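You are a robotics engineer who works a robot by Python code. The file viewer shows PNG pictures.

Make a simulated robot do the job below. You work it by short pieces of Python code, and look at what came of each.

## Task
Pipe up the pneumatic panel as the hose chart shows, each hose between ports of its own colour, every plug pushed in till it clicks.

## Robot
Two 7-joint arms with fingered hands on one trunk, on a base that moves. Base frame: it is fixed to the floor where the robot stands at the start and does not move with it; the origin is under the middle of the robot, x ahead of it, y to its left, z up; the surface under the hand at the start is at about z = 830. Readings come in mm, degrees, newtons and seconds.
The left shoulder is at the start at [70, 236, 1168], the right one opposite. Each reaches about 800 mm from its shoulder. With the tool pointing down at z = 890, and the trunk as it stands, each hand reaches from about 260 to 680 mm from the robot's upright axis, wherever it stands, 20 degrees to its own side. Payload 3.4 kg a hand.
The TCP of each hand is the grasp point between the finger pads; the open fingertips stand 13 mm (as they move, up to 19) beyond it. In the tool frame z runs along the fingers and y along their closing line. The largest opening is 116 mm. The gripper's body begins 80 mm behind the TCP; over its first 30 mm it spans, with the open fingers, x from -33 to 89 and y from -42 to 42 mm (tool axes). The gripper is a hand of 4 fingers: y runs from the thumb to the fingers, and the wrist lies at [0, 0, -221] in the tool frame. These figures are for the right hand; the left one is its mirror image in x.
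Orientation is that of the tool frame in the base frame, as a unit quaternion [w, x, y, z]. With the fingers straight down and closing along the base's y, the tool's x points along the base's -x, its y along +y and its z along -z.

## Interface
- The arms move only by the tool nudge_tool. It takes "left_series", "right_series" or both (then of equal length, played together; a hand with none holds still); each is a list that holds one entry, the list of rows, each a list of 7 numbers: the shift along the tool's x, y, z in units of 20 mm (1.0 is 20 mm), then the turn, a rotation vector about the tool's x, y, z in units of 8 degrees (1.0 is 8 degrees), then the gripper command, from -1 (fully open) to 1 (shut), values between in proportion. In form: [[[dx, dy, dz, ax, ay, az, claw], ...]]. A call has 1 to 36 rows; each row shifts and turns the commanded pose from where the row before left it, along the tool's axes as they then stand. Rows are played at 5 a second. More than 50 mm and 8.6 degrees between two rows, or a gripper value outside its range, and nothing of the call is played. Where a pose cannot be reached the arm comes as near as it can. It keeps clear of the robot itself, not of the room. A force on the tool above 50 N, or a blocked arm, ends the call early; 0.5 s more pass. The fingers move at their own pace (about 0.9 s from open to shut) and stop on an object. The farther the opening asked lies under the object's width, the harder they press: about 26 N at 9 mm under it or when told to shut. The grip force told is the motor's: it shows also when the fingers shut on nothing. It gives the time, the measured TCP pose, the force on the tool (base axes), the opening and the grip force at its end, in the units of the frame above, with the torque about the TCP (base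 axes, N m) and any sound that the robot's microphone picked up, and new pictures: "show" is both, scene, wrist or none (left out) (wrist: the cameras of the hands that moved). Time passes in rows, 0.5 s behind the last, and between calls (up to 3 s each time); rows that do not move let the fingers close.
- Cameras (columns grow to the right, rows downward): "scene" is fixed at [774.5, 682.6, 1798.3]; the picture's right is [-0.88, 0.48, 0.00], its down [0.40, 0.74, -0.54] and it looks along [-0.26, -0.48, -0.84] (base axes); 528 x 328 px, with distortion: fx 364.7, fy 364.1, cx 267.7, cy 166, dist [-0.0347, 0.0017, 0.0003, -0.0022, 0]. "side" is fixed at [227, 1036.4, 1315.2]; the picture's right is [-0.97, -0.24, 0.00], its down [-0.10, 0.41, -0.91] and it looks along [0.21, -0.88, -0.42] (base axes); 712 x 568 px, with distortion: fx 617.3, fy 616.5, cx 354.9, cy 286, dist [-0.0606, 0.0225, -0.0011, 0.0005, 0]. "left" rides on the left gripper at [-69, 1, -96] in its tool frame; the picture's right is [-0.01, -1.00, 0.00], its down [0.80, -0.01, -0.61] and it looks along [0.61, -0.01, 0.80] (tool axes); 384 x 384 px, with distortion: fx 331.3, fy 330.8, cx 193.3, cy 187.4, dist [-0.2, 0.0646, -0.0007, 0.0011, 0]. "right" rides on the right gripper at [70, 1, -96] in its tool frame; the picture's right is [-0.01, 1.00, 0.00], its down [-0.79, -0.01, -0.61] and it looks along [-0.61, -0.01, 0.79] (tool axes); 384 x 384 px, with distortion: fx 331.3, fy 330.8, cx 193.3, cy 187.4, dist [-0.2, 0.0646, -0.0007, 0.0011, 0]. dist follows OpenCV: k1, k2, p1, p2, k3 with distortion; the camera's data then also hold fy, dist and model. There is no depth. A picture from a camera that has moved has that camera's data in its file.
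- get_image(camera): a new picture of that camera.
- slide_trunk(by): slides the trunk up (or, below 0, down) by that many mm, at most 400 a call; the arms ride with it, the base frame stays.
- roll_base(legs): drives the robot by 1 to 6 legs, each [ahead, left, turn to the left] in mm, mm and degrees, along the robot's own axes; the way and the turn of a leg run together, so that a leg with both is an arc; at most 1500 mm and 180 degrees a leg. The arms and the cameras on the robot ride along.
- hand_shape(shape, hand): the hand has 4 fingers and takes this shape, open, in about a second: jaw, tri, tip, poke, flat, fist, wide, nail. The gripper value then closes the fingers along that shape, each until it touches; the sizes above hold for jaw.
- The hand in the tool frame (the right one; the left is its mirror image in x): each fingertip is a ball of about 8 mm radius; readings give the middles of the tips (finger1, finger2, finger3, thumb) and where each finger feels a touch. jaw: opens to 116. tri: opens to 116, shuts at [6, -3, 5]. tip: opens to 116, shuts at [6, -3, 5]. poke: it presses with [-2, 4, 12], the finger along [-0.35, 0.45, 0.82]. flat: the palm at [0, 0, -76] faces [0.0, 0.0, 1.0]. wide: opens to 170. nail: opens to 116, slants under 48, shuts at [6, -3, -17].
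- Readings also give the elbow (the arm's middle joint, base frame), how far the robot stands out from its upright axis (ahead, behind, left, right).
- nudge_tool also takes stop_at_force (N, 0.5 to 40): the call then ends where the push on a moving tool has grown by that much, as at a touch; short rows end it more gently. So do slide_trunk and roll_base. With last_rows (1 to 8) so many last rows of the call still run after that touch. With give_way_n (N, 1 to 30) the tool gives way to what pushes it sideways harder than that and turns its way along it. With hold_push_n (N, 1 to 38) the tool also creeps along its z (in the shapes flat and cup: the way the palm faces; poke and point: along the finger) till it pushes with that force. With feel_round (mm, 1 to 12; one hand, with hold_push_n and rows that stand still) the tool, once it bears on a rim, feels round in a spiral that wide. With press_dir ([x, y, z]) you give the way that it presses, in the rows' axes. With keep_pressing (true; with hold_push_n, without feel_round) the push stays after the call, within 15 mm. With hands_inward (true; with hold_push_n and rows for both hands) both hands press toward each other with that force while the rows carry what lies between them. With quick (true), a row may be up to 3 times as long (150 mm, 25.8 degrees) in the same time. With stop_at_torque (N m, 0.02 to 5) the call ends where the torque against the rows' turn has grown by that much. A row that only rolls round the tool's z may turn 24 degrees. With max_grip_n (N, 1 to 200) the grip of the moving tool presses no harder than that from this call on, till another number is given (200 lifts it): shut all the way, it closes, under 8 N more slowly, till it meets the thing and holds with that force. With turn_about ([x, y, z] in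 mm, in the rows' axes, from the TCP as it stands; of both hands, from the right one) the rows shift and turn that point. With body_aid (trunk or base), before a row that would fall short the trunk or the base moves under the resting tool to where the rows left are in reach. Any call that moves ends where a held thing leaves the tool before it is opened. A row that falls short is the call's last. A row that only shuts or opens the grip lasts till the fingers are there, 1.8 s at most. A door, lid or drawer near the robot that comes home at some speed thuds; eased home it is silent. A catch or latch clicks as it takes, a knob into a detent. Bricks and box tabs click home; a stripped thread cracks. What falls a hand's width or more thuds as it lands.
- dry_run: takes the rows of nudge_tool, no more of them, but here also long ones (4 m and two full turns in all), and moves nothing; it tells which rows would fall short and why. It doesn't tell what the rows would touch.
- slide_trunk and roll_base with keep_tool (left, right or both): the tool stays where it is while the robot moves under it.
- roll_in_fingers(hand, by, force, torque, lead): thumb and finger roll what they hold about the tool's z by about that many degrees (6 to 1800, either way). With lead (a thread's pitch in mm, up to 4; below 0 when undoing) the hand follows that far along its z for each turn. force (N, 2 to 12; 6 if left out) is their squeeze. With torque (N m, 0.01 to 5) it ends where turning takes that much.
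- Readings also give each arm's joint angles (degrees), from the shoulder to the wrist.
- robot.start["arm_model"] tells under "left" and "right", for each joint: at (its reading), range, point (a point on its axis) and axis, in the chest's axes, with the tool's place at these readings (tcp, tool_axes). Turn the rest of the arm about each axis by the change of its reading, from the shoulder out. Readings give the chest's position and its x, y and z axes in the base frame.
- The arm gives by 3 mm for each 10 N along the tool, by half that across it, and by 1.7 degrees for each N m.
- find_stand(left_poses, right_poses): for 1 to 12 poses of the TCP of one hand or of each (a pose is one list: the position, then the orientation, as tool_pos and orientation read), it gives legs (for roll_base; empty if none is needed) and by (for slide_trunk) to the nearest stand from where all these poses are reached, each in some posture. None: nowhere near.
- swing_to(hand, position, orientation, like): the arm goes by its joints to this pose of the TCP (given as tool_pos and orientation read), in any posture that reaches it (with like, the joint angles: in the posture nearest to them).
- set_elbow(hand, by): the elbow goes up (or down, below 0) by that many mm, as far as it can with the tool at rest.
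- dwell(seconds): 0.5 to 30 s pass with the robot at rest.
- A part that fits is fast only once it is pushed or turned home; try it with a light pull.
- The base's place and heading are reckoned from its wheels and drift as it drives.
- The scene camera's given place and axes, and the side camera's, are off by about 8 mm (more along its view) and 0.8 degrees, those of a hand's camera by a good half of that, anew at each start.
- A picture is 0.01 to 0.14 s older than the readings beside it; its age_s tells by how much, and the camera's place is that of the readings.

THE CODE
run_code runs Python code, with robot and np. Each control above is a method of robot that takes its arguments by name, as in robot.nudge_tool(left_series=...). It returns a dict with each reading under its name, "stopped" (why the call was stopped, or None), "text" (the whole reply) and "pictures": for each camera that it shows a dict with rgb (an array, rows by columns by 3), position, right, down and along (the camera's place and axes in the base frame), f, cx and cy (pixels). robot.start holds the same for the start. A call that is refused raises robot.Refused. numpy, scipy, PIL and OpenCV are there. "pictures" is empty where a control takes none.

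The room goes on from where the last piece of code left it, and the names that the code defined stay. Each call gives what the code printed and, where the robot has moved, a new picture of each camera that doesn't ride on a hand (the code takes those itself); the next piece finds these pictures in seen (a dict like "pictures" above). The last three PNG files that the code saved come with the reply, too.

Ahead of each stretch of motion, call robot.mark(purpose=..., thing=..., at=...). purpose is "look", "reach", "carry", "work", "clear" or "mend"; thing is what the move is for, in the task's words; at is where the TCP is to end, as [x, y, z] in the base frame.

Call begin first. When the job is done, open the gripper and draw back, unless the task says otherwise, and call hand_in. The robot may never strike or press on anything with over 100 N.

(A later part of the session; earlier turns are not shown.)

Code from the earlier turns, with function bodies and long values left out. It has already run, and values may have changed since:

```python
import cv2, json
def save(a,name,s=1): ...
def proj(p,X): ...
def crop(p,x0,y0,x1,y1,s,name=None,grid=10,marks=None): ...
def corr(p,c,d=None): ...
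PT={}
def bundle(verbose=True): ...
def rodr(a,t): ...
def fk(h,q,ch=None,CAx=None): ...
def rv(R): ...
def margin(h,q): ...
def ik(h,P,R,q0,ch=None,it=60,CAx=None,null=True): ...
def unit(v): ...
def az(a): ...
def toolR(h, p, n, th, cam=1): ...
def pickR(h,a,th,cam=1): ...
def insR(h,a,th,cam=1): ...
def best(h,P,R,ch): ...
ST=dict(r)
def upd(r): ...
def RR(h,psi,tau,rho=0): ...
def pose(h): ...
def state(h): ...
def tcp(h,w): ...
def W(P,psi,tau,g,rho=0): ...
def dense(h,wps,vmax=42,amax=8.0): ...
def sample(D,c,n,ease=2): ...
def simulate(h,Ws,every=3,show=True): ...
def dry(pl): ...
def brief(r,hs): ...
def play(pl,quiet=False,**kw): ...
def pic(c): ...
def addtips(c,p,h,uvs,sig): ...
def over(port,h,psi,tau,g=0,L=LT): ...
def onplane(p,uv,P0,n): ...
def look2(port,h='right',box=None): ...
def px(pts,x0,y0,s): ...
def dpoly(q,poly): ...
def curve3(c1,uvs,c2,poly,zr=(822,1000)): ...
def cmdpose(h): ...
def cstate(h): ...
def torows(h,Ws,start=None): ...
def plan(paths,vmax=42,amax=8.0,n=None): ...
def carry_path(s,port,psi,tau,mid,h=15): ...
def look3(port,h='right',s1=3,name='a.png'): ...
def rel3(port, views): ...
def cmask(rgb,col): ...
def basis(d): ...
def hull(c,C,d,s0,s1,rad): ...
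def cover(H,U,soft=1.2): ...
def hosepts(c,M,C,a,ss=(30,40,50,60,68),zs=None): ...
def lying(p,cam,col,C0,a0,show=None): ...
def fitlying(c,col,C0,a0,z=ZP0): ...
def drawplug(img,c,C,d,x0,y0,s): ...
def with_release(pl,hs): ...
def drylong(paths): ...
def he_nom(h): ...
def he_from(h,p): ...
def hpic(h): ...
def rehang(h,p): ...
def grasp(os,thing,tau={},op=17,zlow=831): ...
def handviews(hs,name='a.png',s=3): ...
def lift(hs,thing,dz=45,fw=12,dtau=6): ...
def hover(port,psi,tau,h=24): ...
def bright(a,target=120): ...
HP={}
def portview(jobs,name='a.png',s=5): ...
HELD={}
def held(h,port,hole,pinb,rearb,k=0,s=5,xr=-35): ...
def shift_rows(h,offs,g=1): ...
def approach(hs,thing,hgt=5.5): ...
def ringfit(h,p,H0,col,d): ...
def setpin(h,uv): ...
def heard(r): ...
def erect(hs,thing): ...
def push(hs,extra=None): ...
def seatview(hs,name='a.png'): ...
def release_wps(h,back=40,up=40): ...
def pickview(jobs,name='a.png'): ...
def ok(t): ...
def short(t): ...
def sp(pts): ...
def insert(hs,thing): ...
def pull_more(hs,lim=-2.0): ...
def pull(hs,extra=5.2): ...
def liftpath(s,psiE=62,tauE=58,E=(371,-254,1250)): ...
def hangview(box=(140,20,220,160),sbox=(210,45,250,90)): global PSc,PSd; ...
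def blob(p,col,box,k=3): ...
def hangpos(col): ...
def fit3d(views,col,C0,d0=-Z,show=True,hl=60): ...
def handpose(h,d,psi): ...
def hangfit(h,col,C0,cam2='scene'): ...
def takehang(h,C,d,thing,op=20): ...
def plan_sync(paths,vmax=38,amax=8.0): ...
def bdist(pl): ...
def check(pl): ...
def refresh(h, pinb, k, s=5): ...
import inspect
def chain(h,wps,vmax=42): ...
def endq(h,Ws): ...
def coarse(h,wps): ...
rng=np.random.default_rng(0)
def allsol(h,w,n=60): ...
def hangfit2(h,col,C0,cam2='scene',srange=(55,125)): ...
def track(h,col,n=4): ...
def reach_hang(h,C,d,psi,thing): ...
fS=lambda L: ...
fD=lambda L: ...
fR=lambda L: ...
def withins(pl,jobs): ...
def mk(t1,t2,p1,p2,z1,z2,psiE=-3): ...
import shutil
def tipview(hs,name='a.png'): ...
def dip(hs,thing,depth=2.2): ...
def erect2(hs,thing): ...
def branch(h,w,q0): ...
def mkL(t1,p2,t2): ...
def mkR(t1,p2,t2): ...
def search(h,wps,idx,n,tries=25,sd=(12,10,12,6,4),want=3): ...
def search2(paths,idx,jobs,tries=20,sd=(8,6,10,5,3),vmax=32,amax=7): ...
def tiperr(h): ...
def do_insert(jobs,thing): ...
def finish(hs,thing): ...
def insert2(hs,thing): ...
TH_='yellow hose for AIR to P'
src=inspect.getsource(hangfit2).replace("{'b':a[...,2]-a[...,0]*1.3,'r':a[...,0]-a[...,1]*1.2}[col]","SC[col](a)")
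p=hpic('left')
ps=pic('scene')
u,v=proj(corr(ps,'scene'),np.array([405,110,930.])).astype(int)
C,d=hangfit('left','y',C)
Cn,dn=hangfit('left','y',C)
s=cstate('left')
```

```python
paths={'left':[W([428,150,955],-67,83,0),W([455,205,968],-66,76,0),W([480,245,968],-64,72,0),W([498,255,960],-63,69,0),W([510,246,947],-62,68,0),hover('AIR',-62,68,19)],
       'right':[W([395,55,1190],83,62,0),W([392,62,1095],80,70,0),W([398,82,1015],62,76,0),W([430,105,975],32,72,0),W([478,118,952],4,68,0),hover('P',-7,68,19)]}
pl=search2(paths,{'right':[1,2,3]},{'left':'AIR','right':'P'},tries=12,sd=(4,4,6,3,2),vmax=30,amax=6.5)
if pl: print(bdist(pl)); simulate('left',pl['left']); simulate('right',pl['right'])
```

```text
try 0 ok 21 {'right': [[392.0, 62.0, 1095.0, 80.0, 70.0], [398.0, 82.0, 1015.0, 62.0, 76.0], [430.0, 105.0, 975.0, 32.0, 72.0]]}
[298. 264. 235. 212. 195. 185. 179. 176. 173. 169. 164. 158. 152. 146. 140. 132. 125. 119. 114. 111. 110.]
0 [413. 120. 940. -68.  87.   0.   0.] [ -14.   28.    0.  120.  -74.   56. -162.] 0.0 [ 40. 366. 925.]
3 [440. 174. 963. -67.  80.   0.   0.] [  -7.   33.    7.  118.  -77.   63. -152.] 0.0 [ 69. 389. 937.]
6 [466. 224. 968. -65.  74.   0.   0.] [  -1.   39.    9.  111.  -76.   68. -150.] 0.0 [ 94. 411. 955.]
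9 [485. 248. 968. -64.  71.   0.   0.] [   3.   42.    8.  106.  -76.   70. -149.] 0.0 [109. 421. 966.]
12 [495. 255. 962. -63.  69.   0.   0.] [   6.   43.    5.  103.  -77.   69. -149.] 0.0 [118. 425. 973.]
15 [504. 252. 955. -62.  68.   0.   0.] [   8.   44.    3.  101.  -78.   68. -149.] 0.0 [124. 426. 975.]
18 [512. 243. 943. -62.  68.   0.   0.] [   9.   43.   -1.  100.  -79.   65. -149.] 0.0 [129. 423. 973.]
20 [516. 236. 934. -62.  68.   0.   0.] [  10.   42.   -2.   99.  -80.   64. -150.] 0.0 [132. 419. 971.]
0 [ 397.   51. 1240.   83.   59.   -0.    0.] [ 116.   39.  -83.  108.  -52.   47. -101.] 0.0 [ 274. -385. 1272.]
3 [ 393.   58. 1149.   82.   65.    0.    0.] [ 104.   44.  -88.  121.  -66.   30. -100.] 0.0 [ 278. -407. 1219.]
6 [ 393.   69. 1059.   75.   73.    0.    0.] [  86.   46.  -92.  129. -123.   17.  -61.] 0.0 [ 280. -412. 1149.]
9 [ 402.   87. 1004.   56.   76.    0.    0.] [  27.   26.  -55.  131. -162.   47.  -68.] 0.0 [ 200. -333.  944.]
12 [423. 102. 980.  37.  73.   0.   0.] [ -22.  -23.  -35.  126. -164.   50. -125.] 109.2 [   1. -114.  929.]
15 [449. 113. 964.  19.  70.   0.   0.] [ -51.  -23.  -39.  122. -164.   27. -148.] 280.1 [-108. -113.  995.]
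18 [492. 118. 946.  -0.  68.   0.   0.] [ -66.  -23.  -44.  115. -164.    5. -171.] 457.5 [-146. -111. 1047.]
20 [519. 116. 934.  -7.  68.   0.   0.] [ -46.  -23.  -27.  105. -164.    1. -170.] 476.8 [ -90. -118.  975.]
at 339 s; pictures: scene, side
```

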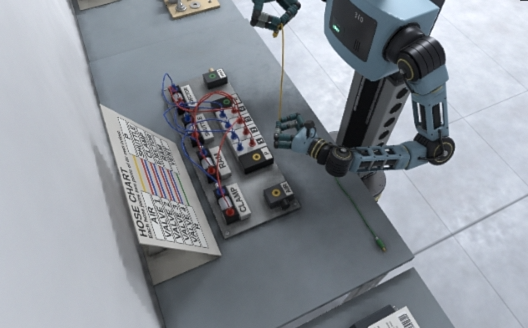

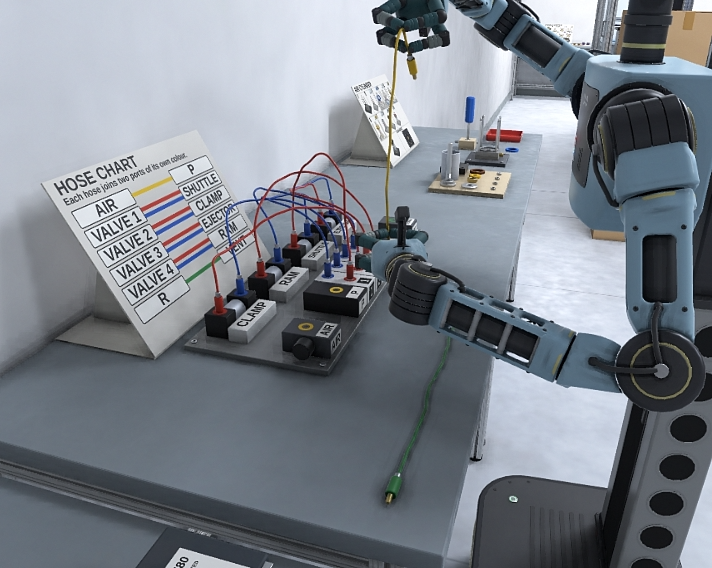

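```python
def robust(paths,idx,jobs,n=6,sd=(3,3,4,2,1.5),**kw):
    c=0
    for i in range(n):
        P={h:np.array(w,float) for h,w in paths.items()}
        for h,ks in idx.items():
            for k in ks: P[h][k,:5]+=rng.normal(0,1,5)*sd
        pl=plan_sync({h:list(w) for h,w in P.items()},**kw); c+=ok(dry(withins(pl,jobs) if jobs else pl))
    return c/n
jobs={'left':'AIR','right':'P'}
p2={'left':paths['left'],'right':[W([395,55,1185],83,63,0),W([392,62,1080],83,73,0),W([398,82,1005],68,78,0),W([430,105,972],34,73,0),W([478,118,952],4,68,0),hover('P',-7,68,19)]}
sc=[robust(p,{'right':[1,2,3]},jobs,vmax=30,amax=6.5) for p in (paths,p2)]; print(sc)
best=(paths,p2)[int(sc[1]>=sc[0])]
pl=plan_sync(best,vmax=30,amax=6.5)
if max(sc)>.8 and check(withins(pl,jobs)):
    robot.mark(purpose='carry',thing=TH_,at=tcp('right',pl['right'][-1])[0].tolist()); r=play(pl)
    portview(jobs); save(np.hstack([HP['left']['rgb'],HP['right']['rgb']]),'b.png',1.5)
```

```text
[1.0, 1.0]
24 ['every row is in reach'] {'left': 10, 'right': -477}
left G [516.  234.3 932.2 -62.4  68.1  -0.2] F [-0.6, -0.1, -0.4] T [0.02, 0.0, 0.02] w 0.0 gf 6.9 q [  10.   46.   -6.   99.  -76.   60. -151.]
right G [519.1 114.9 933.5  -6.8  68.1   0.2] F [0.3, -0.5, 0.0] T [0.0, -0.01, -0.01] w 0.0 gf 6.9 q [  94.  -16. -119.   81.   34.  -88. -149.]
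t 344.1 stopped None ["left joints allow a turn about the tool's z of: [20.0, -340.0]", "right joints allow a turn about the tool's z of: [270.0, -30.0]"]
at 344 s; pictures: scene, side, a.png, b.png
```

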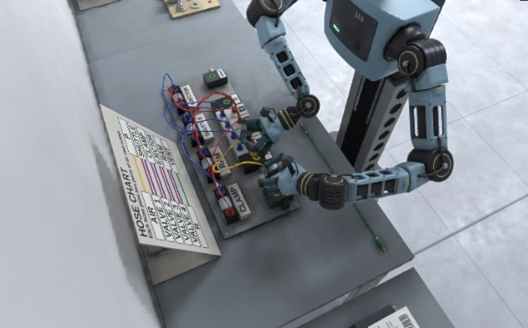

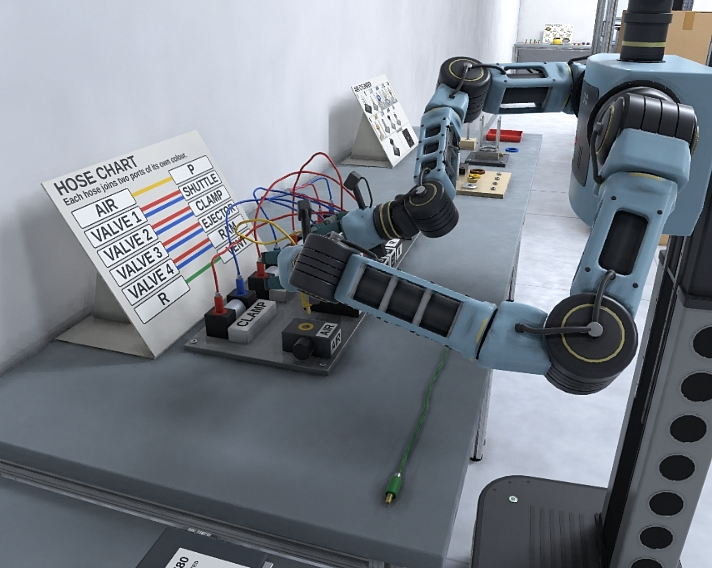

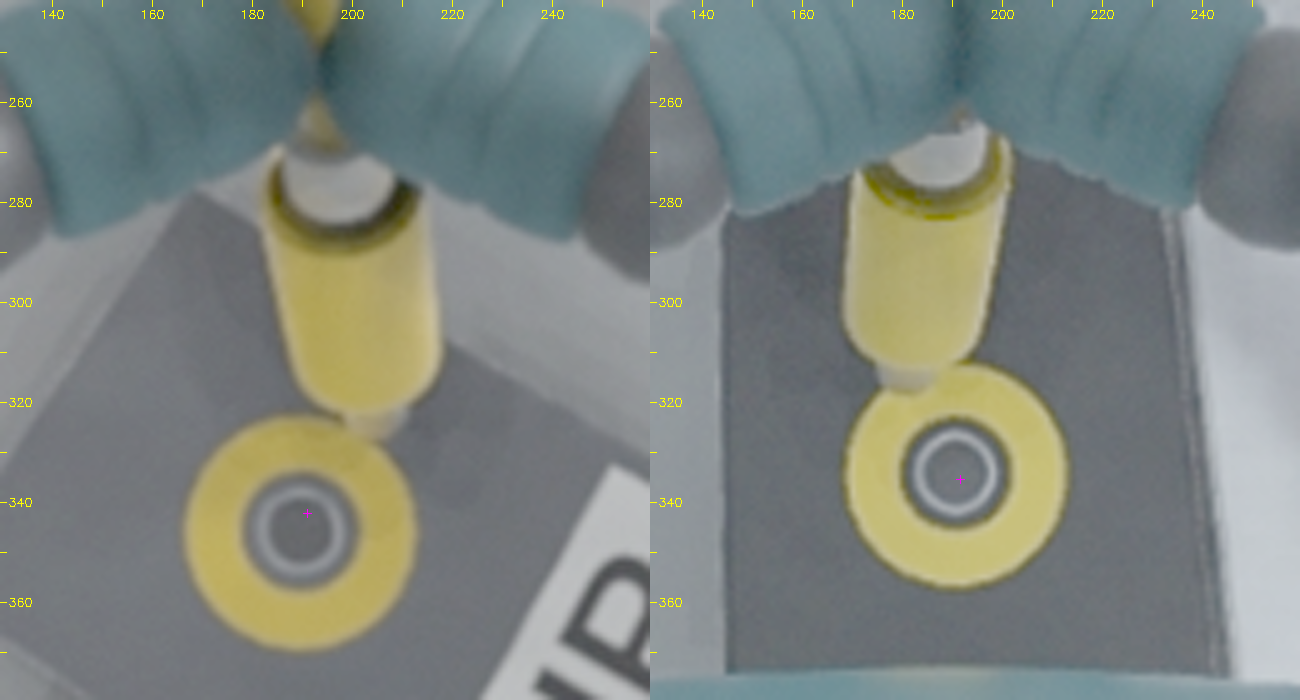

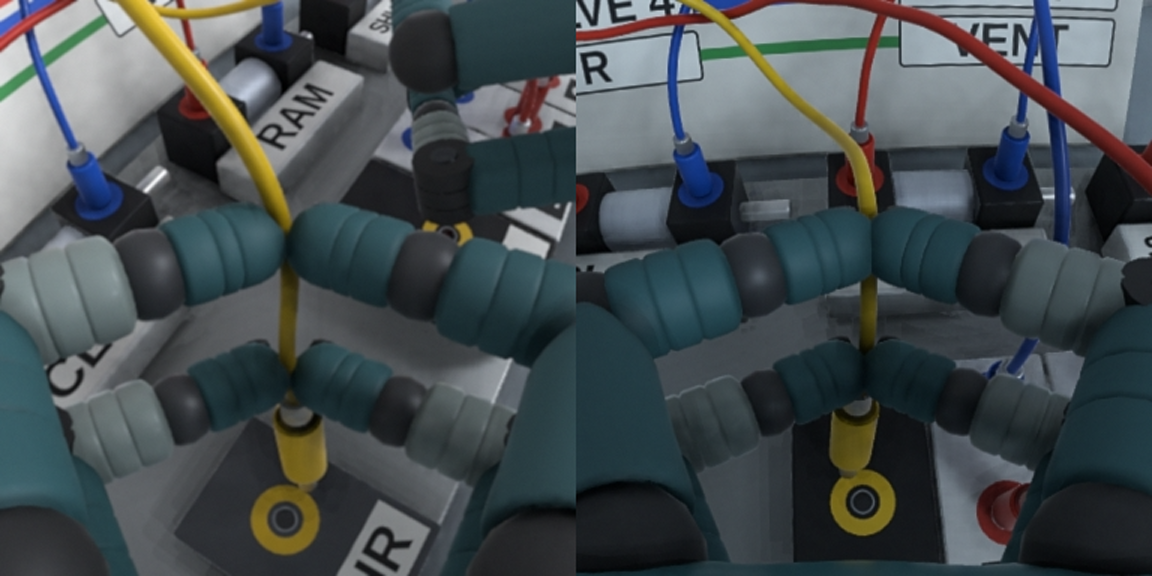

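```python
done=do_insert({'left':('AIR',(301,531),(378,442),(340,255)),'right':('P',(956,473),(906,396),(933,220))},TH_)
```

```text
left pin drift px [0. 0.] 1.0
left hole-map [-0.4  1.9  0. ] tip-hole [ -1.8 -11.6  19.2] tip [ 69.2  -6.1 -16.1] rear [ 35.   -1.9 -16.6] tilt 22
right pin drift px [0. 0.] 1.0
right hole-map [0.7 0.3 0. ] tip-hole [ 8.8  3.6 19. ] tip [-69.3  -5.7 -13.2] rear [-35.   -2.3 -14.6] tilt 20
left G [518.5 247.5 917.3 -62.4  68.1  -0.2] F [0.7, -0.3, 0.0] T [-0.01, 0.02, 0.03] w 0.0 gf 6.8 q [   9.   46.   -6.   96.  -74.   62. -155.]
right G [513.5 113.8 920.8  -6.8  68.1   0.2] F [0.5, 0.7, 0.4] T [0.02, 0.03, 0.0] w 0.0 gf 7.2 q [  93.  -17. -120.   81.   33.  -89. -147.]
t 345.6 stopped None ["left joints allow a turn about the tool's z of: [20.0, -350.0]", "right joints allow a turn about the tool's z of: [270.0, -30.0]"]
left tip-hole [0.3 0.8 4.3] res 0.03
right tip-hole [2.5 1.3 6.3] res 0.06
left tip-hole [-0.5  0.1  1.1] F [1.1, -0.5, 3.1]
right tip-hole [-0.3 -2.5  0.5] F [1.2, -0.4, 6.1]
OFF CENTRE
snapped all: False
at 347 s; pictures: scene, side, a.png, b.png
```

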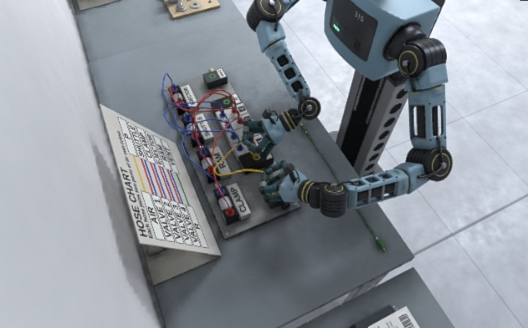

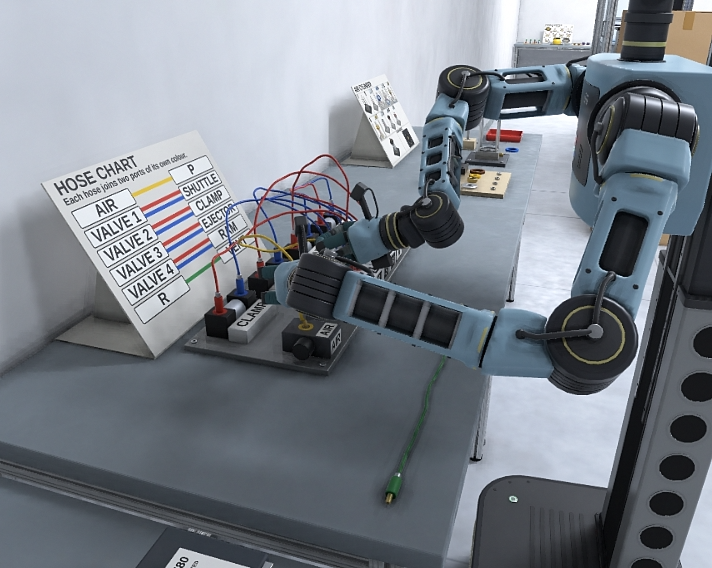

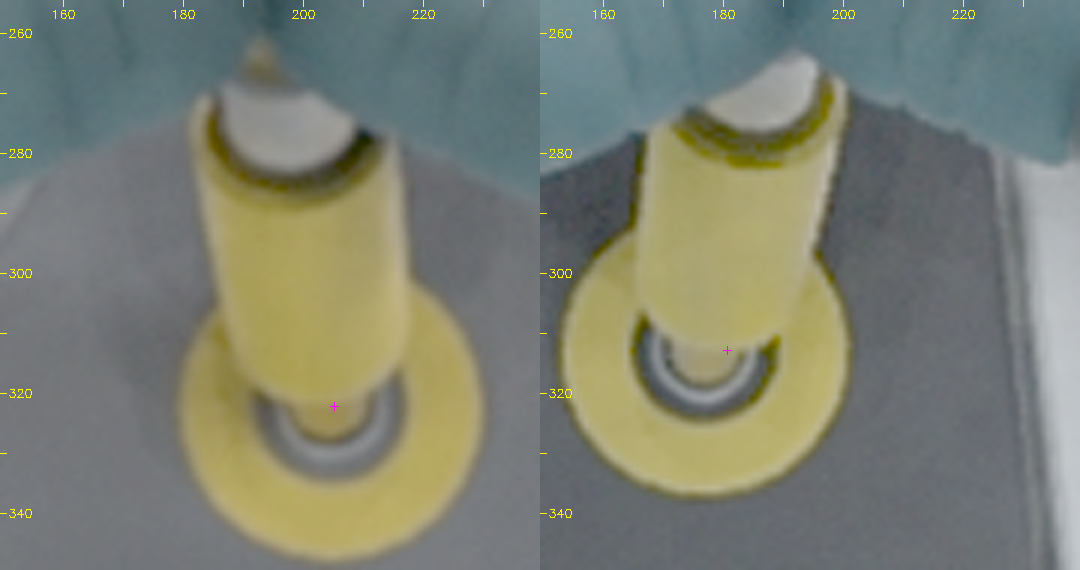

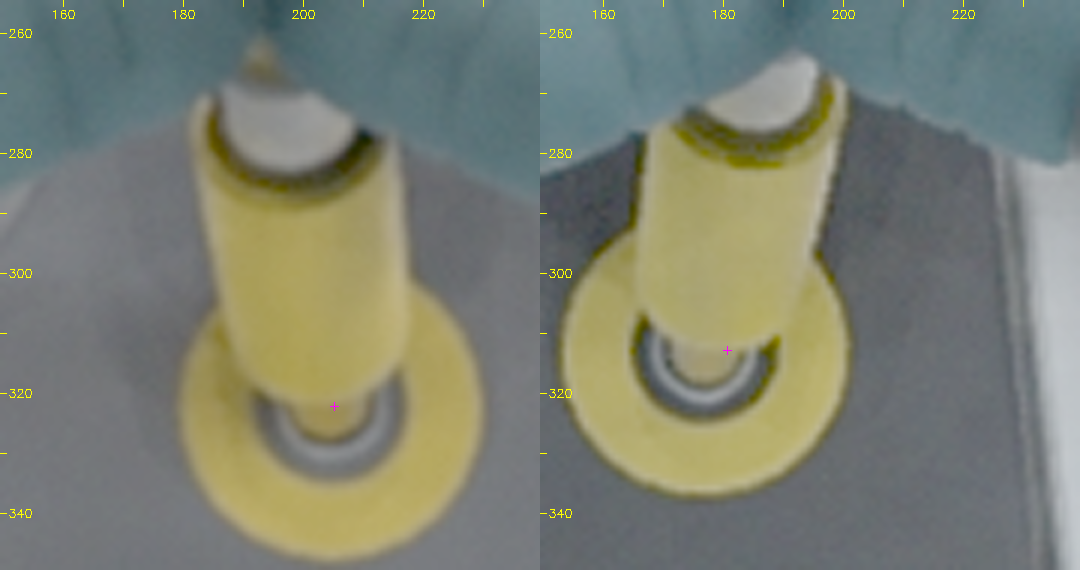

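```python
def erect2(hs,thing):
    rows={}
    for h in hs:
        d=HELD[h]; P,R=pose(h); tip=P+R@d['tip']; J=P+R@d['J']; hg=tip[2]-d['H'][2]; hz=(J-d['H'])*[1,1,0]; hz*=1+1.2/np.linalg.norm(hz)
        Jh=J[2]-d['H'][2]; d1=0 if ST[h+'_ft_force'][2]>2.5 else max(hg+1.5,0); d2=max(Jh-37.2,d1)
        offs=[-f*hz+[0,0,-(max(d1*min(1,(i+1)/2),0)+g*(d2-d1))] for i,(f,g) in enumerate(((.1,.3),(.3,.4),(.55,.5),(.8,.7),(1,1)))]
        d['left_to_go']=Jh-d2-(31.4-8.0); rows[h+'_series']=[shift_rows(h,np.array(offs))]; at=P+offs[-1]-[0,0,d['left_to_go']]
    robot.mark(purpose='work',thing=thing,at=at.tolist())
    r=upd(robot.nudge_tool(**rows,stop_at_force=12,max_grip_n=12)); print('erect',{h:r[h+'_ft_force'] for h in hs},r['stopped'],heard(r))
    return r['stopped'] is None and all(0.5<r[h+'_ft_force'][2]<10.5 for h in hs)
done=finish(['left','right'],TH_)
```

```text
erect {'left': [0.3, 0.3, 4.8], 'right': [0.5, 0.0, 7.5]} None []
push {'left': [2.4, -0.6, 15.3], 'right': [1.5, 0.8, 24.0]} None ['heard: snap, snap']
left J over port [-3.   2.1 29.2]
right J over port [-4.6  0.8 29.6]
pull {'left': [0.1, 0.8, -1.9], 'right': [0.4, -0.9, -3.6]} []
left J over port [-2.   2.1 32.1]
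right J over port [-4.1  0.7 35.8]
at 351 s; pictures: scene, side, a.png
```

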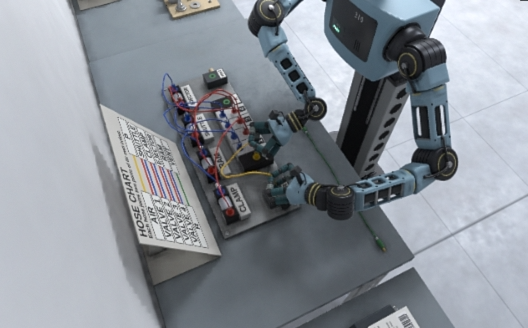

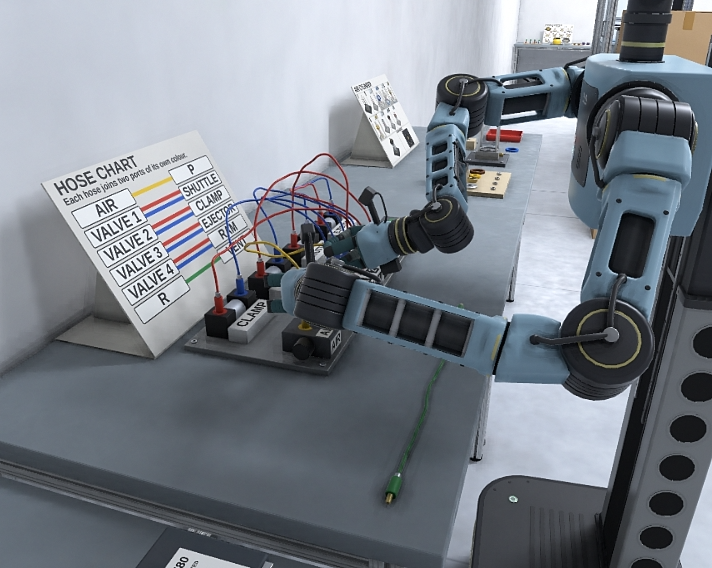

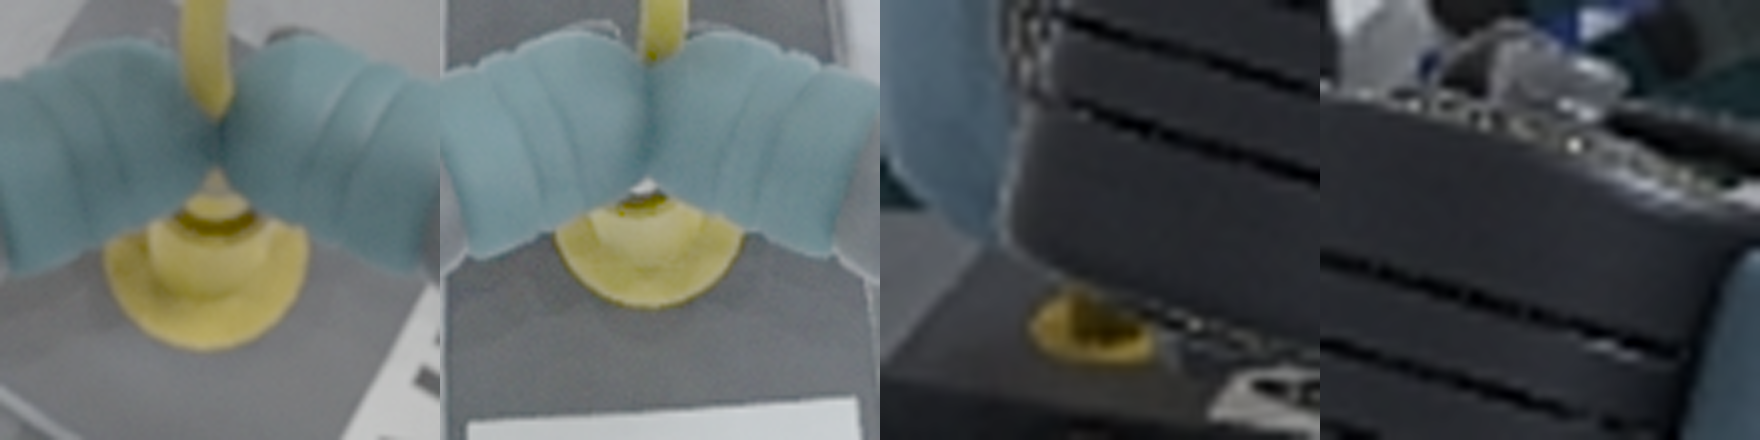

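```python
TH_='green hose for R to VENT'
AL=PT['G_L']-28*az(86); AR=PT['G_R']-28*az(-94); print(AL,AR)
wL=release_wps('left',40,35)+[W([440,370,960],-68,55,20),W([350,460,925],-82,22,16),W([AL[0]+2,AL[1]-3,884],-90,4,15),W([AL[0],AL[1],870],-92,0,15)]
wR=release_wps('right',42,35)+[W([425,130,965],38,72,22),W([380,135,965],80,72,20),W([320,112,925],88,34,17),W([AR[0]+2,AR[1]+1,885],87,6,15),W([AR[0],AR[1],870],86,0,15)]
def withpick(pl):
    return {h:np.vstack([w,W([*w[-1][:2],845],w[-1][3],0,15),W([*w[-1][:2],829],w[-1][3],0,15),W([*w[-1][:2],850],w[-1][3],2,15)]) for h,w in pl.items()}
pl=plan({'left':wL,'right':wR}); print(len(pl['left']),short(dry(withpick(pl))))
simulate('left',pl['left']); simulate('right',pl['right'])
```

```text
[314.4 492.2 829.3] [289.8  94.7 829.3]
23 ['every row is in reach']
0 [502. 266. 915. -62.  68.   0.  23.] [   4.   45.   -0.   97.  -74.   64. -157.] 0.0 [114. 433. 980.]
3 [477. 312. 950. -63.  63.   0.  23.] [   0.   50.   10.  101.  -74.   73. -153.] 0.0 [ 99. 452. 999.]
6 [443. 366. 960. -68.  56.   0.  20.] [  -4.   56.   18.   98.  -71.   84. -156.] 0.0 [  88.  471. 1023.]
9 [407. 407. 954. -73.  45.   0.  18.] [ -12.   63.   25.   98.  -72.   90. -161.] 0.0 [  72.  487. 1052.]
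12 [377. 436. 941. -77.  34.   0.  17.] [ -22.   66.   32.  101.  -78.   94. -164.] 0.0 [  57.  495. 1070.]
15 [351. 459. 925. -82.  22.   0.  16.] [ -32.   67.   39.  106.  -86.   95. -168.] 0.0 [  41.  497. 1080.]
18 [326. 480. 903. -87.  11.   0.  15.] [ -42.   65.   44.  112.  -96.   95. -172.] 0.0 [  21.  495. 1083.]
21 [315. 491. 875. -91.   1.   0.  15.] [ -56.   68.   47.  117. -105.   86. -172.] 0.0 [  12.  499. 1105.]
22 [314. 492. 870. -92.  -0.   0.  15.] [ -55.   67.   46.  117. -107.   86. -172.] 0.0 [  11.  499. 1103.]
0 [477. 122. 924.  -7.  67.   0.  23.] [  87.  -16. -114.   85.   27.  -96. -151.] 0.0 [ 325. -134. 1145.]
3 [436. 128. 961.  10.  68.   0.  23.] [  99.  -10. -116.  105.   27.  -90. -148.] 0.0 [ 334. -160. 1200.]
6 [428. 130. 965.  34.  72.   0.  22.] [ 104.    1. -122.  117.    7.  -71. -149.] 0.0 [ 340. -216. 1220.]
9 [409. 132. 965.  58.  72.   0.  21.] [ 105.   13. -127.  120.  -15.  -44. -146.] 0.0 [ 337. -271. 1226.]
12 [374. 134. 964.  81.  71.   0.  20.] [  98.   23. -121.  117.  -44.  -14. -137.] 0.0 [ 331. -318. 1193.]
15 [337. 120. 941.  87.  48.   0.  18.] [ 123.    5. -132.  118.  -28.   -6. -129.] 0.0 [ 311. -237. 1303.]
18 [308. 105. 913.  88.  24.   0.  16.] [ 137.  -15. -132.  113.  -28.   10. -109.] 0.0 [ 261. -143. 1347.]
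21 [291.  95. 877.  87.   3.   0.  15.] [ 111.  -13. -119.  101.  -74.   52.  -73.] 0.0 [ 319. -149. 1250.]
22 [290.  95. 870.  86.  -0.   0.  15.] [ 101.  -11. -114.   98.  -82.   63.  -71.] 0.0 [ 332. -157. 1208.]
at 351 s; pictures: scene, side
```

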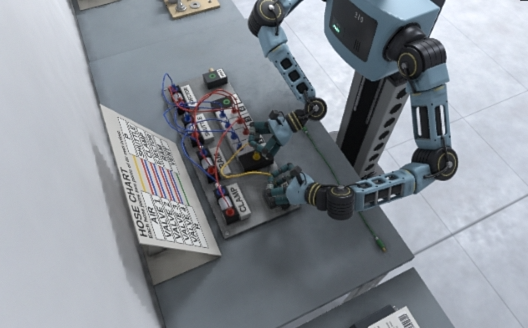

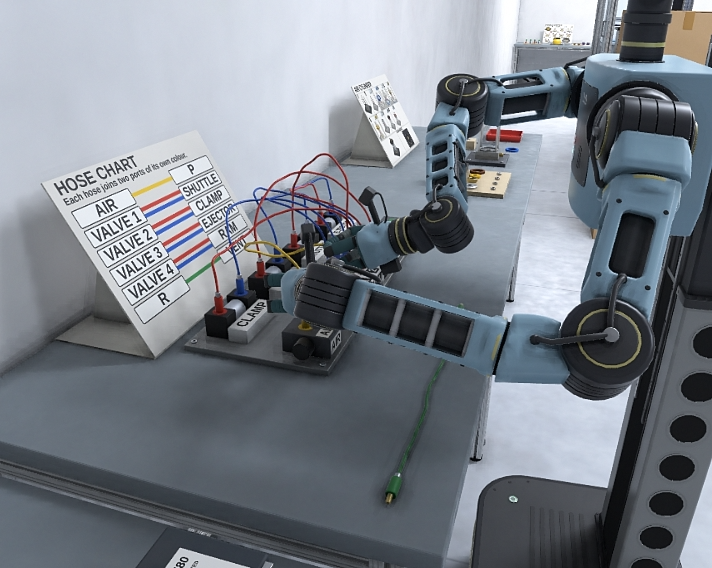

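```python
wL=release_wps('left',40,35)+[W([440,370,960],-66,55,20),W([350,460,925],-79,22,16),W([AL[0]+2,AL[1]-3,884],-87,4,15),W([AL[0],AL[1],870],-89,0,15)]
wR=release_wps('right',42,35)+[W([425,130,965],40,73,22),W([380,130,962],86,73,20),W([320,110,925],92,34,17),W([AR[0]+2,AR[1]+1,885],87,6,15),W([AR[0],AR[1],870],86,0,15)]
res=search('right',wR,[2,3,4],24,tries=6,want=6,sd=(4,4,4,2,1.5))
pl=plan({'left':wL,'right':wR},n=24); pr_=with_release(pl,['left','right'])
if len(res)>=5 and check(withpick(pl)) and ok(dry(pr_)):
    robot.mark(purpose='reach',thing=TH_,at=tcp('right',pl['right'][-1])[0].tolist())
    r=play(pr_)
    OS=pickview({'left':('g',PT['G_L'],86),'right':('g',PT['G_R'],-94)})
    crop(pic('scene'),150,60,310,230,6,'b.png',grid=10)
```

```text
right ok 6 of 6 [7, 7, 7, 7, 7, 7]
27 ['every row is in reach'] {'left': 1, 'right': 7}
left G [313.9 493.3 869.6 -88.7  -0.2  -0.1] F [1.3, 0.4, -0.9] T [-0.05, 0.03, 0.01] w 15.8 gf 0.0 q [ -42.   61.   39.  117. -112.   94. -171.]
right G [290.3  93.8 870.3  86.1   0.2   0.1] F [-0.4, 0.3, -0.1] T [-0.02, -0.01, -0.03] w 15.5 gf 0.0 q [  94.   -7. -108.   99.  -90.   71.  -71.]
t 358.4 stopped None ["left joints allow a turn about the tool's z of: [0.0, -350.0]", "right joints allow a turn about the tool's z of: [240.0, -100.0]"]
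left C [318.4 521.7 828.9] 86.5 A [316.6 493.8 828.5] -92.6
right C [289.2  72.5 828.9] -93.4 A [290.8 100.5 828.5] 86.0
at 358 s; pictures: scene, side, a.png, b.png
```

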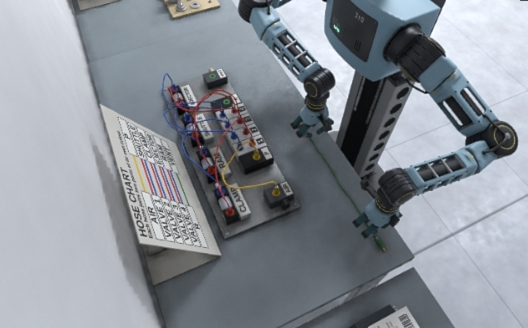

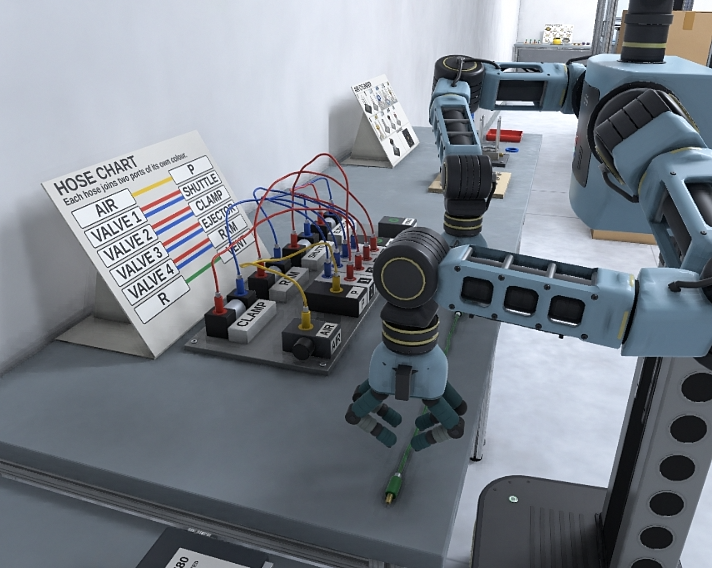

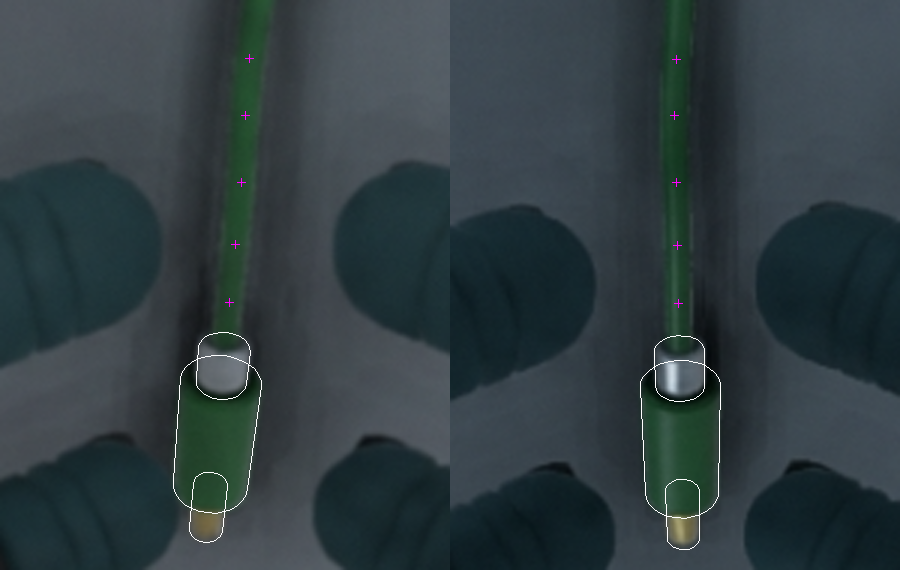

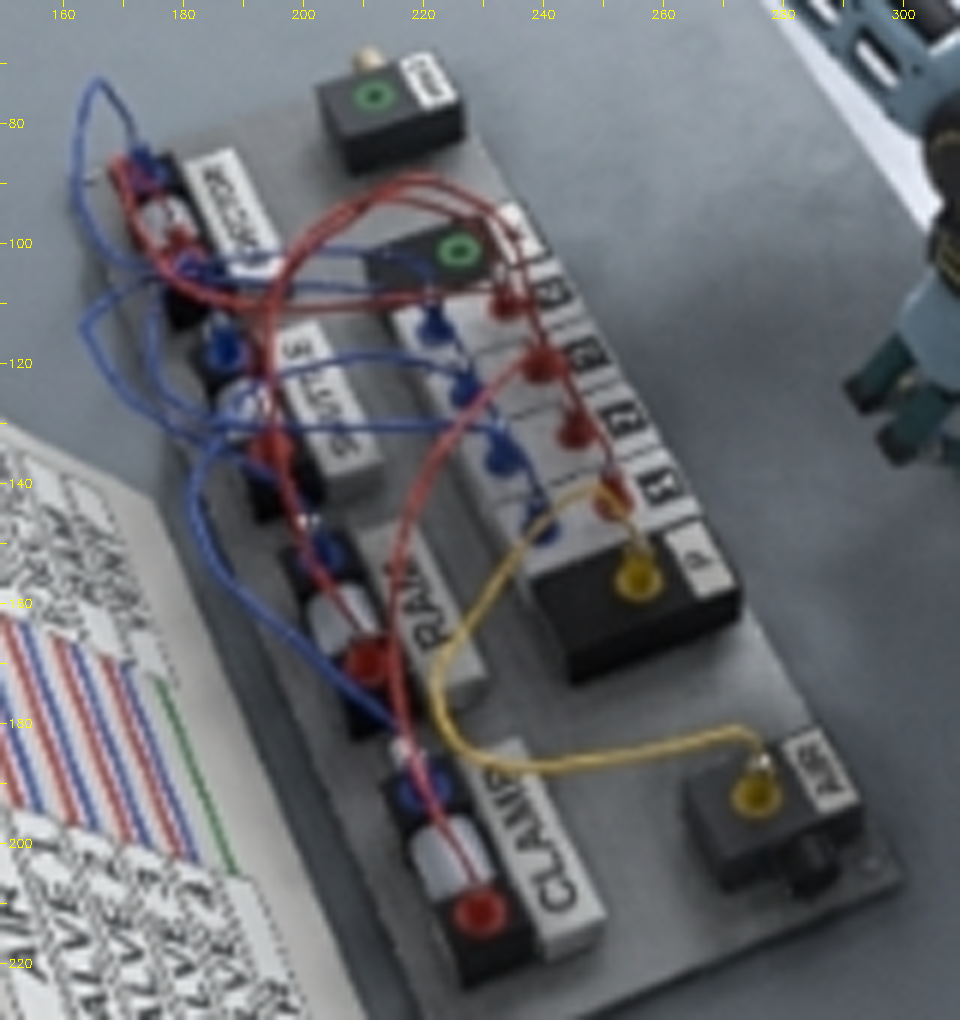

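```python
OS['left']['psi']=-90.0; OS['left']['A']=OS['left']['A']+[-0.6,0,0]
t=dry({h:np.array([W([*o['A'][:2],850],o['psi'],0,15),W([*o['A'][:2],828],o['psi'],0,15)]) for h,o in OS.items()}); print(short(t))
if ok(t):
    r=grasp(OS,TH_,op=15); handviews(['left','right'])
```

```text
['every row is in reach']
[[-19.6, 7.1, -15.3], [19.0, 7.3, -15.8], [19.5, -6.2, -15.9], [-19.5, -5.4, -15.7]]
[[19.3, 7.1, -16.0], [-18.9, 7.1, -16.5], [-18.7, -7.3, -15.7], [18.7, -4.5, -15.9]]
left G [317.  494.5 830.1 -90.2   0.2   0.2] F [0.8, -0.7, 3.3] T [0.03, -0.03, 0.01] w 0.0 gf 7.0 q [ -45.   64.   34.  113. -112.   84. -172.]
right G [291.8  99.8 831.5  86.   -0.2  -0.3] F [-0.2, 0.1, 0.4] T [0.04, 0.01, 0.01] w 0.0 gf 7.6 q [  90.  -10. -113.   94.  -92.   68.  -71.]
t 361.7 stopped None ["left joints allow a turn about the tool's z of: [0.0, -360.0]", "right joints allow a turn about the tool's z of: [240.0, -100.0]"]
at 362 s; pictures: scene, side, a.png
```

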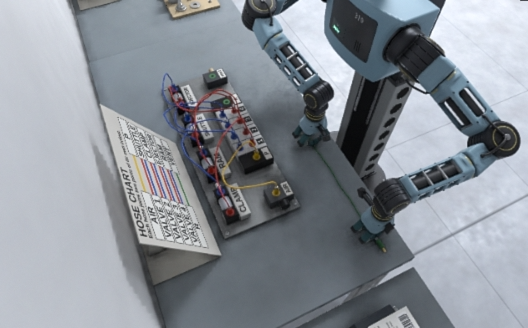

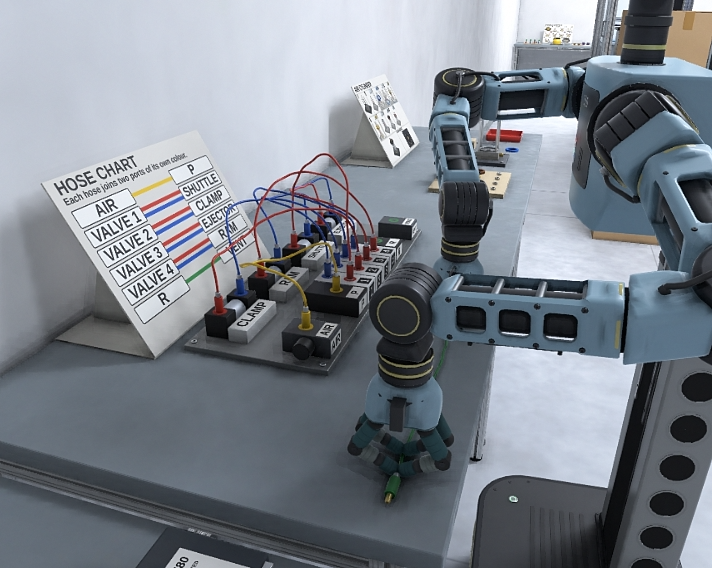

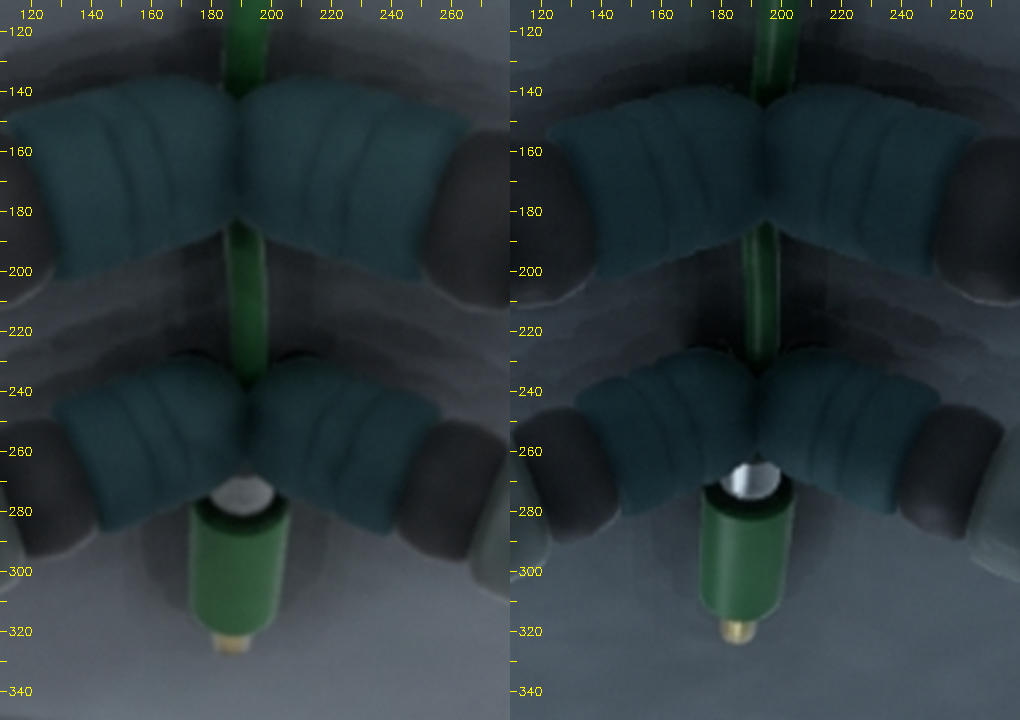

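```python
sL,sR=cstate('left'),cstate('right'); jobs={'left':'R','right':'VENT'}
paths={'left':[W(sL[:3]+[0,-5,18],sL[3]+1,1,0),W([330,440,900],-83,14,0),W([365,290,965],-76,45,0),W([390,110,985],-74,70,0),W([400,-10,985],-62,77,0),W([418,-85,975],-32,72,0),W([465,-125,955],-4,68,0),hover('R',2,68,19)],
       'right':[W(sR[:3]+[0,3,18],sR[3],1,0),W([310,95,905],86,14,0),W([352,5,970],84,42,0),W([388,-130,980],76,62,0),W([412,-225,975],68,66,0),W([432,-272,965],62,67,0),W([464,-270,950],59,68,0),hover('VENT',58,68,19)]}
pl=search2(paths,{'left':[3,4,5]},jobs,tries=12,sd=(4,6,6,3,2),vmax=34,amax=7)
if pl: print(bdist(pl)); simulate('left',pl['left']); simulate('right',pl['right'])
```

```text
['left hand would fall short: row 21, 22, 23, 24, 25, 26, 27, 28, 29 (row 21: joint 5 at its end (1 is at the shoulder); short by 14.0 mm and 6.0 degrees; the last pose is in reach with the trunk moved ']
['left hand would fall short: row 20, 21, 22, 23, 24, 25, 26, 27, 28 (row 20: joint 5 at its end (1 is at the shoulder); short by 14.0 mm and 5.0 degrees; the last pose is in reach with the trunk moved ']
at 362 s; pictures: scene, side
```

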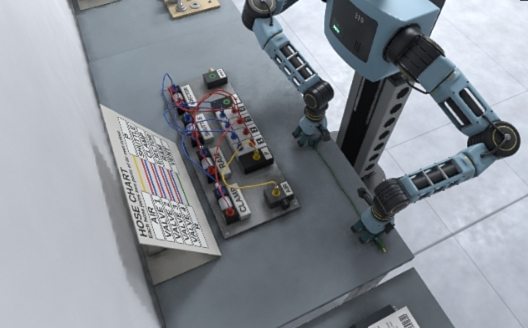

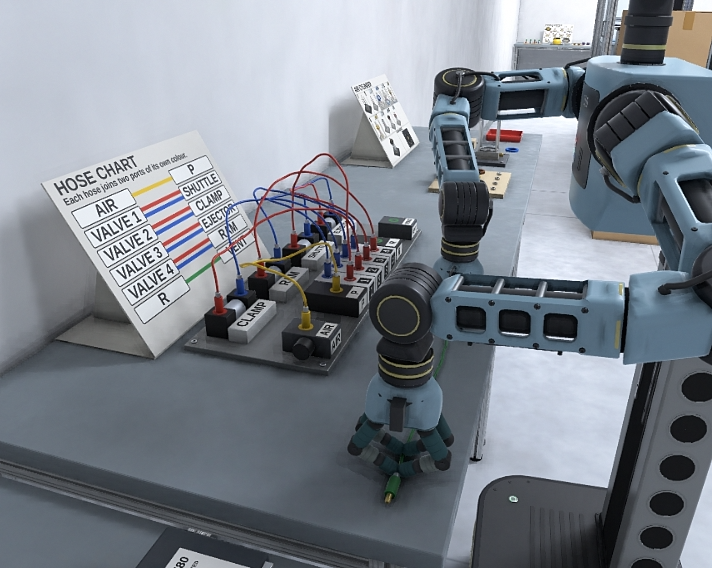

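```python
def mkG(y3,t3,z3,p4,y4,t4):
    return {'left':[W(sL[:3]+[0,-5,18],sL[3]+1,1,0),W([330,440,900],-83,14,0),W([365,290,960],-78,45,0),W([390,90,965],-80,74,0),W([398,y3,z3],-80,t3,0),W([412,y4,962],p4,t4,0),W([455,-128,955],-10,68,0),hover('R',2,68,19)],
       'right':[W(sR[:3]+[0,3,18],sR[3],1,0),W([310,95,905],86,14,0),W([352,5,970],84,42,0),W([388,-140,980],76,62,0),W([412,y3-185,975],68,66,0),W([432,-295,965],62,67,0),W([464,-275,950],59,68,0),hover('VENT',58,68,19)]}
for a in [(-60,84,945,-52,-105,76),(-90,86,940,-55,-120,76),(-110,88,935,-58,-130,78),(-60,86,945,-60,-105,82)]:
    pl=plan_sync(mkG(*a),vmax=34,amax=7); ex=withins(pl,jobs); print(a,len(ex['left']),short(dry(ex))[0][:150], robust(mkG(*a),{'left':[3,4,5]},jobs,n=4,vmax=34,amax=7))
```

```text
(-60, 84, 945, -52, -105, 76) 34 left hand would fall short: row 24, 25, 26, 27, 28, 29, 30, 31, 32 (row 24: the arm would meet the robot's body; short by 6.0 mm and 6.0 degrees; the  0.0
(-90, 86, 940, -55, -120, 76) 35 left hand would fall short: row 25, 26, 27, 28, 29, 30, 31, 32, 33 (row 25: joint 5 at its end (1 is at the shoulder); short by 7.0 mm and 7.0 degrees 0.0
(-110, 88, 935, -58, -130, 78) 36 left hand would fall short: row 26, 27, 28, 29, 30, 31, 32, 33, 34 (row 26: joint 5 at its end (1 is at the shoulder); short by 6.0 mm and 7.0 degrees 0.0
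(-60, 86, 945, -60, -105, 82) 35 left hand would fall short: row 25, 26, 27, 28, 29, 30, 31, 32, 33 (row 25: the arm would meet the robot's body; short by 7.0 mm and 7.0 degrees; the  0.0
at 362 s; pictures: scene, side
```

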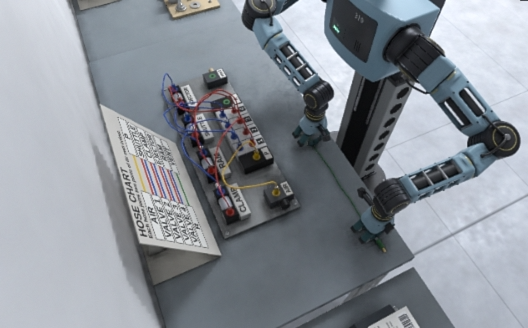

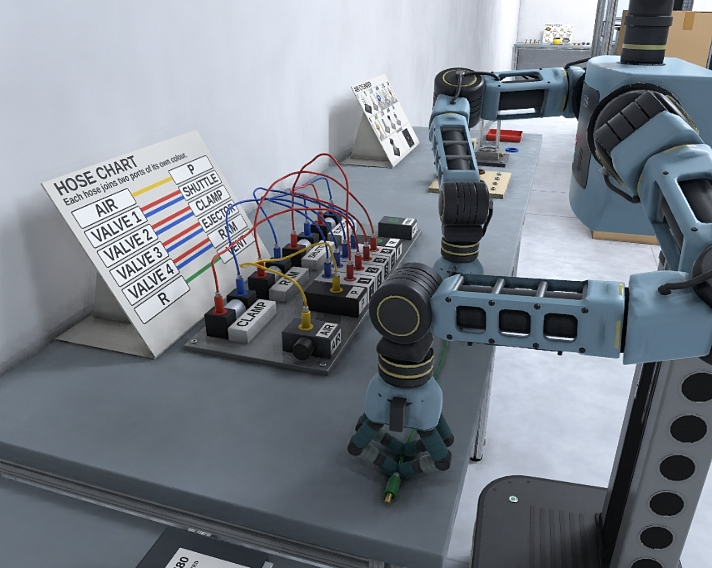

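```python
def mkG(t2,z2,t3,p4,t4):
    return {'left':[W(sL[:3]+[0,-5,18],sL[3]+1,1,0),W([330,430,905],-86,3,0),W([358,260,z2],-86,t2,0),W([385,100,z2+10],-83,t3,0),W([398,-20,972],p4,t4,0),W([416,-92,968],-38,73,0),W([458,-127,955],-8,68,0),hover('R',2,68,19)],
       'right':[W(sR[:3]+[0,3,18],sR[3],1,0),W([310,95,905],86,10,0),W([345,-25,965],84,32,0),W([385,-150,980],77,56,0),W([412,-230,975],68,66,0),W([432,-282,965],62,67,0),W([464,-275,950],59,68,0),hover('VENT',58,68,19)]}
for a in [(15,960,45,-76,76),(8,975,35,-78,74),(4,1000,25,-80,72),(2,1020,20,-80,70)]:
    pl=plan_sync(mkG(*a),vmax=36,amax=7.5); ex=withins(pl,jobs)
    if len(ex['left'])>36: print(a,'long'); continue
    print(a,len(ex['left']),short(dry(ex))[0][:150])
```

```text
(15, 960, 45, -76, 76) 32 left hand would fall short: row 17, 18, 22, 23, 24, 25, 26, 27, 28, 29, 30 (row 17: joint 1, 7 at its end (1 is at the shoulder); short by 21.0 mm and
(8, 975, 35, -78, 74) 33 left hand would fall short: row 18, 19, 23, 24, 25, 26, 27, 28, 29, 30, 31 (row 18: joint 1, 7 at its end (1 is at the shoulder); short by 13.0 mm and
(4, 1000, 25, -80, 72) 35 left hand would fall short: row 20, 21, 25, 26, 27, 28, 29, 30, 31, 32, 33 (row 20: joint 1, 7 at its end (1 is at the shoulder); short by 16.0 mm and
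(2, 1020, 20, -80, 70) 35 left hand would fall short: row 20, 21, 25, 26, 27, 28, 29, 30, 31, 32, 33 (row 20: joint 1, 7 at its end (1 is at the shoulder); short by 6.0 mm and
at 362 s; pictures: scene, side
```

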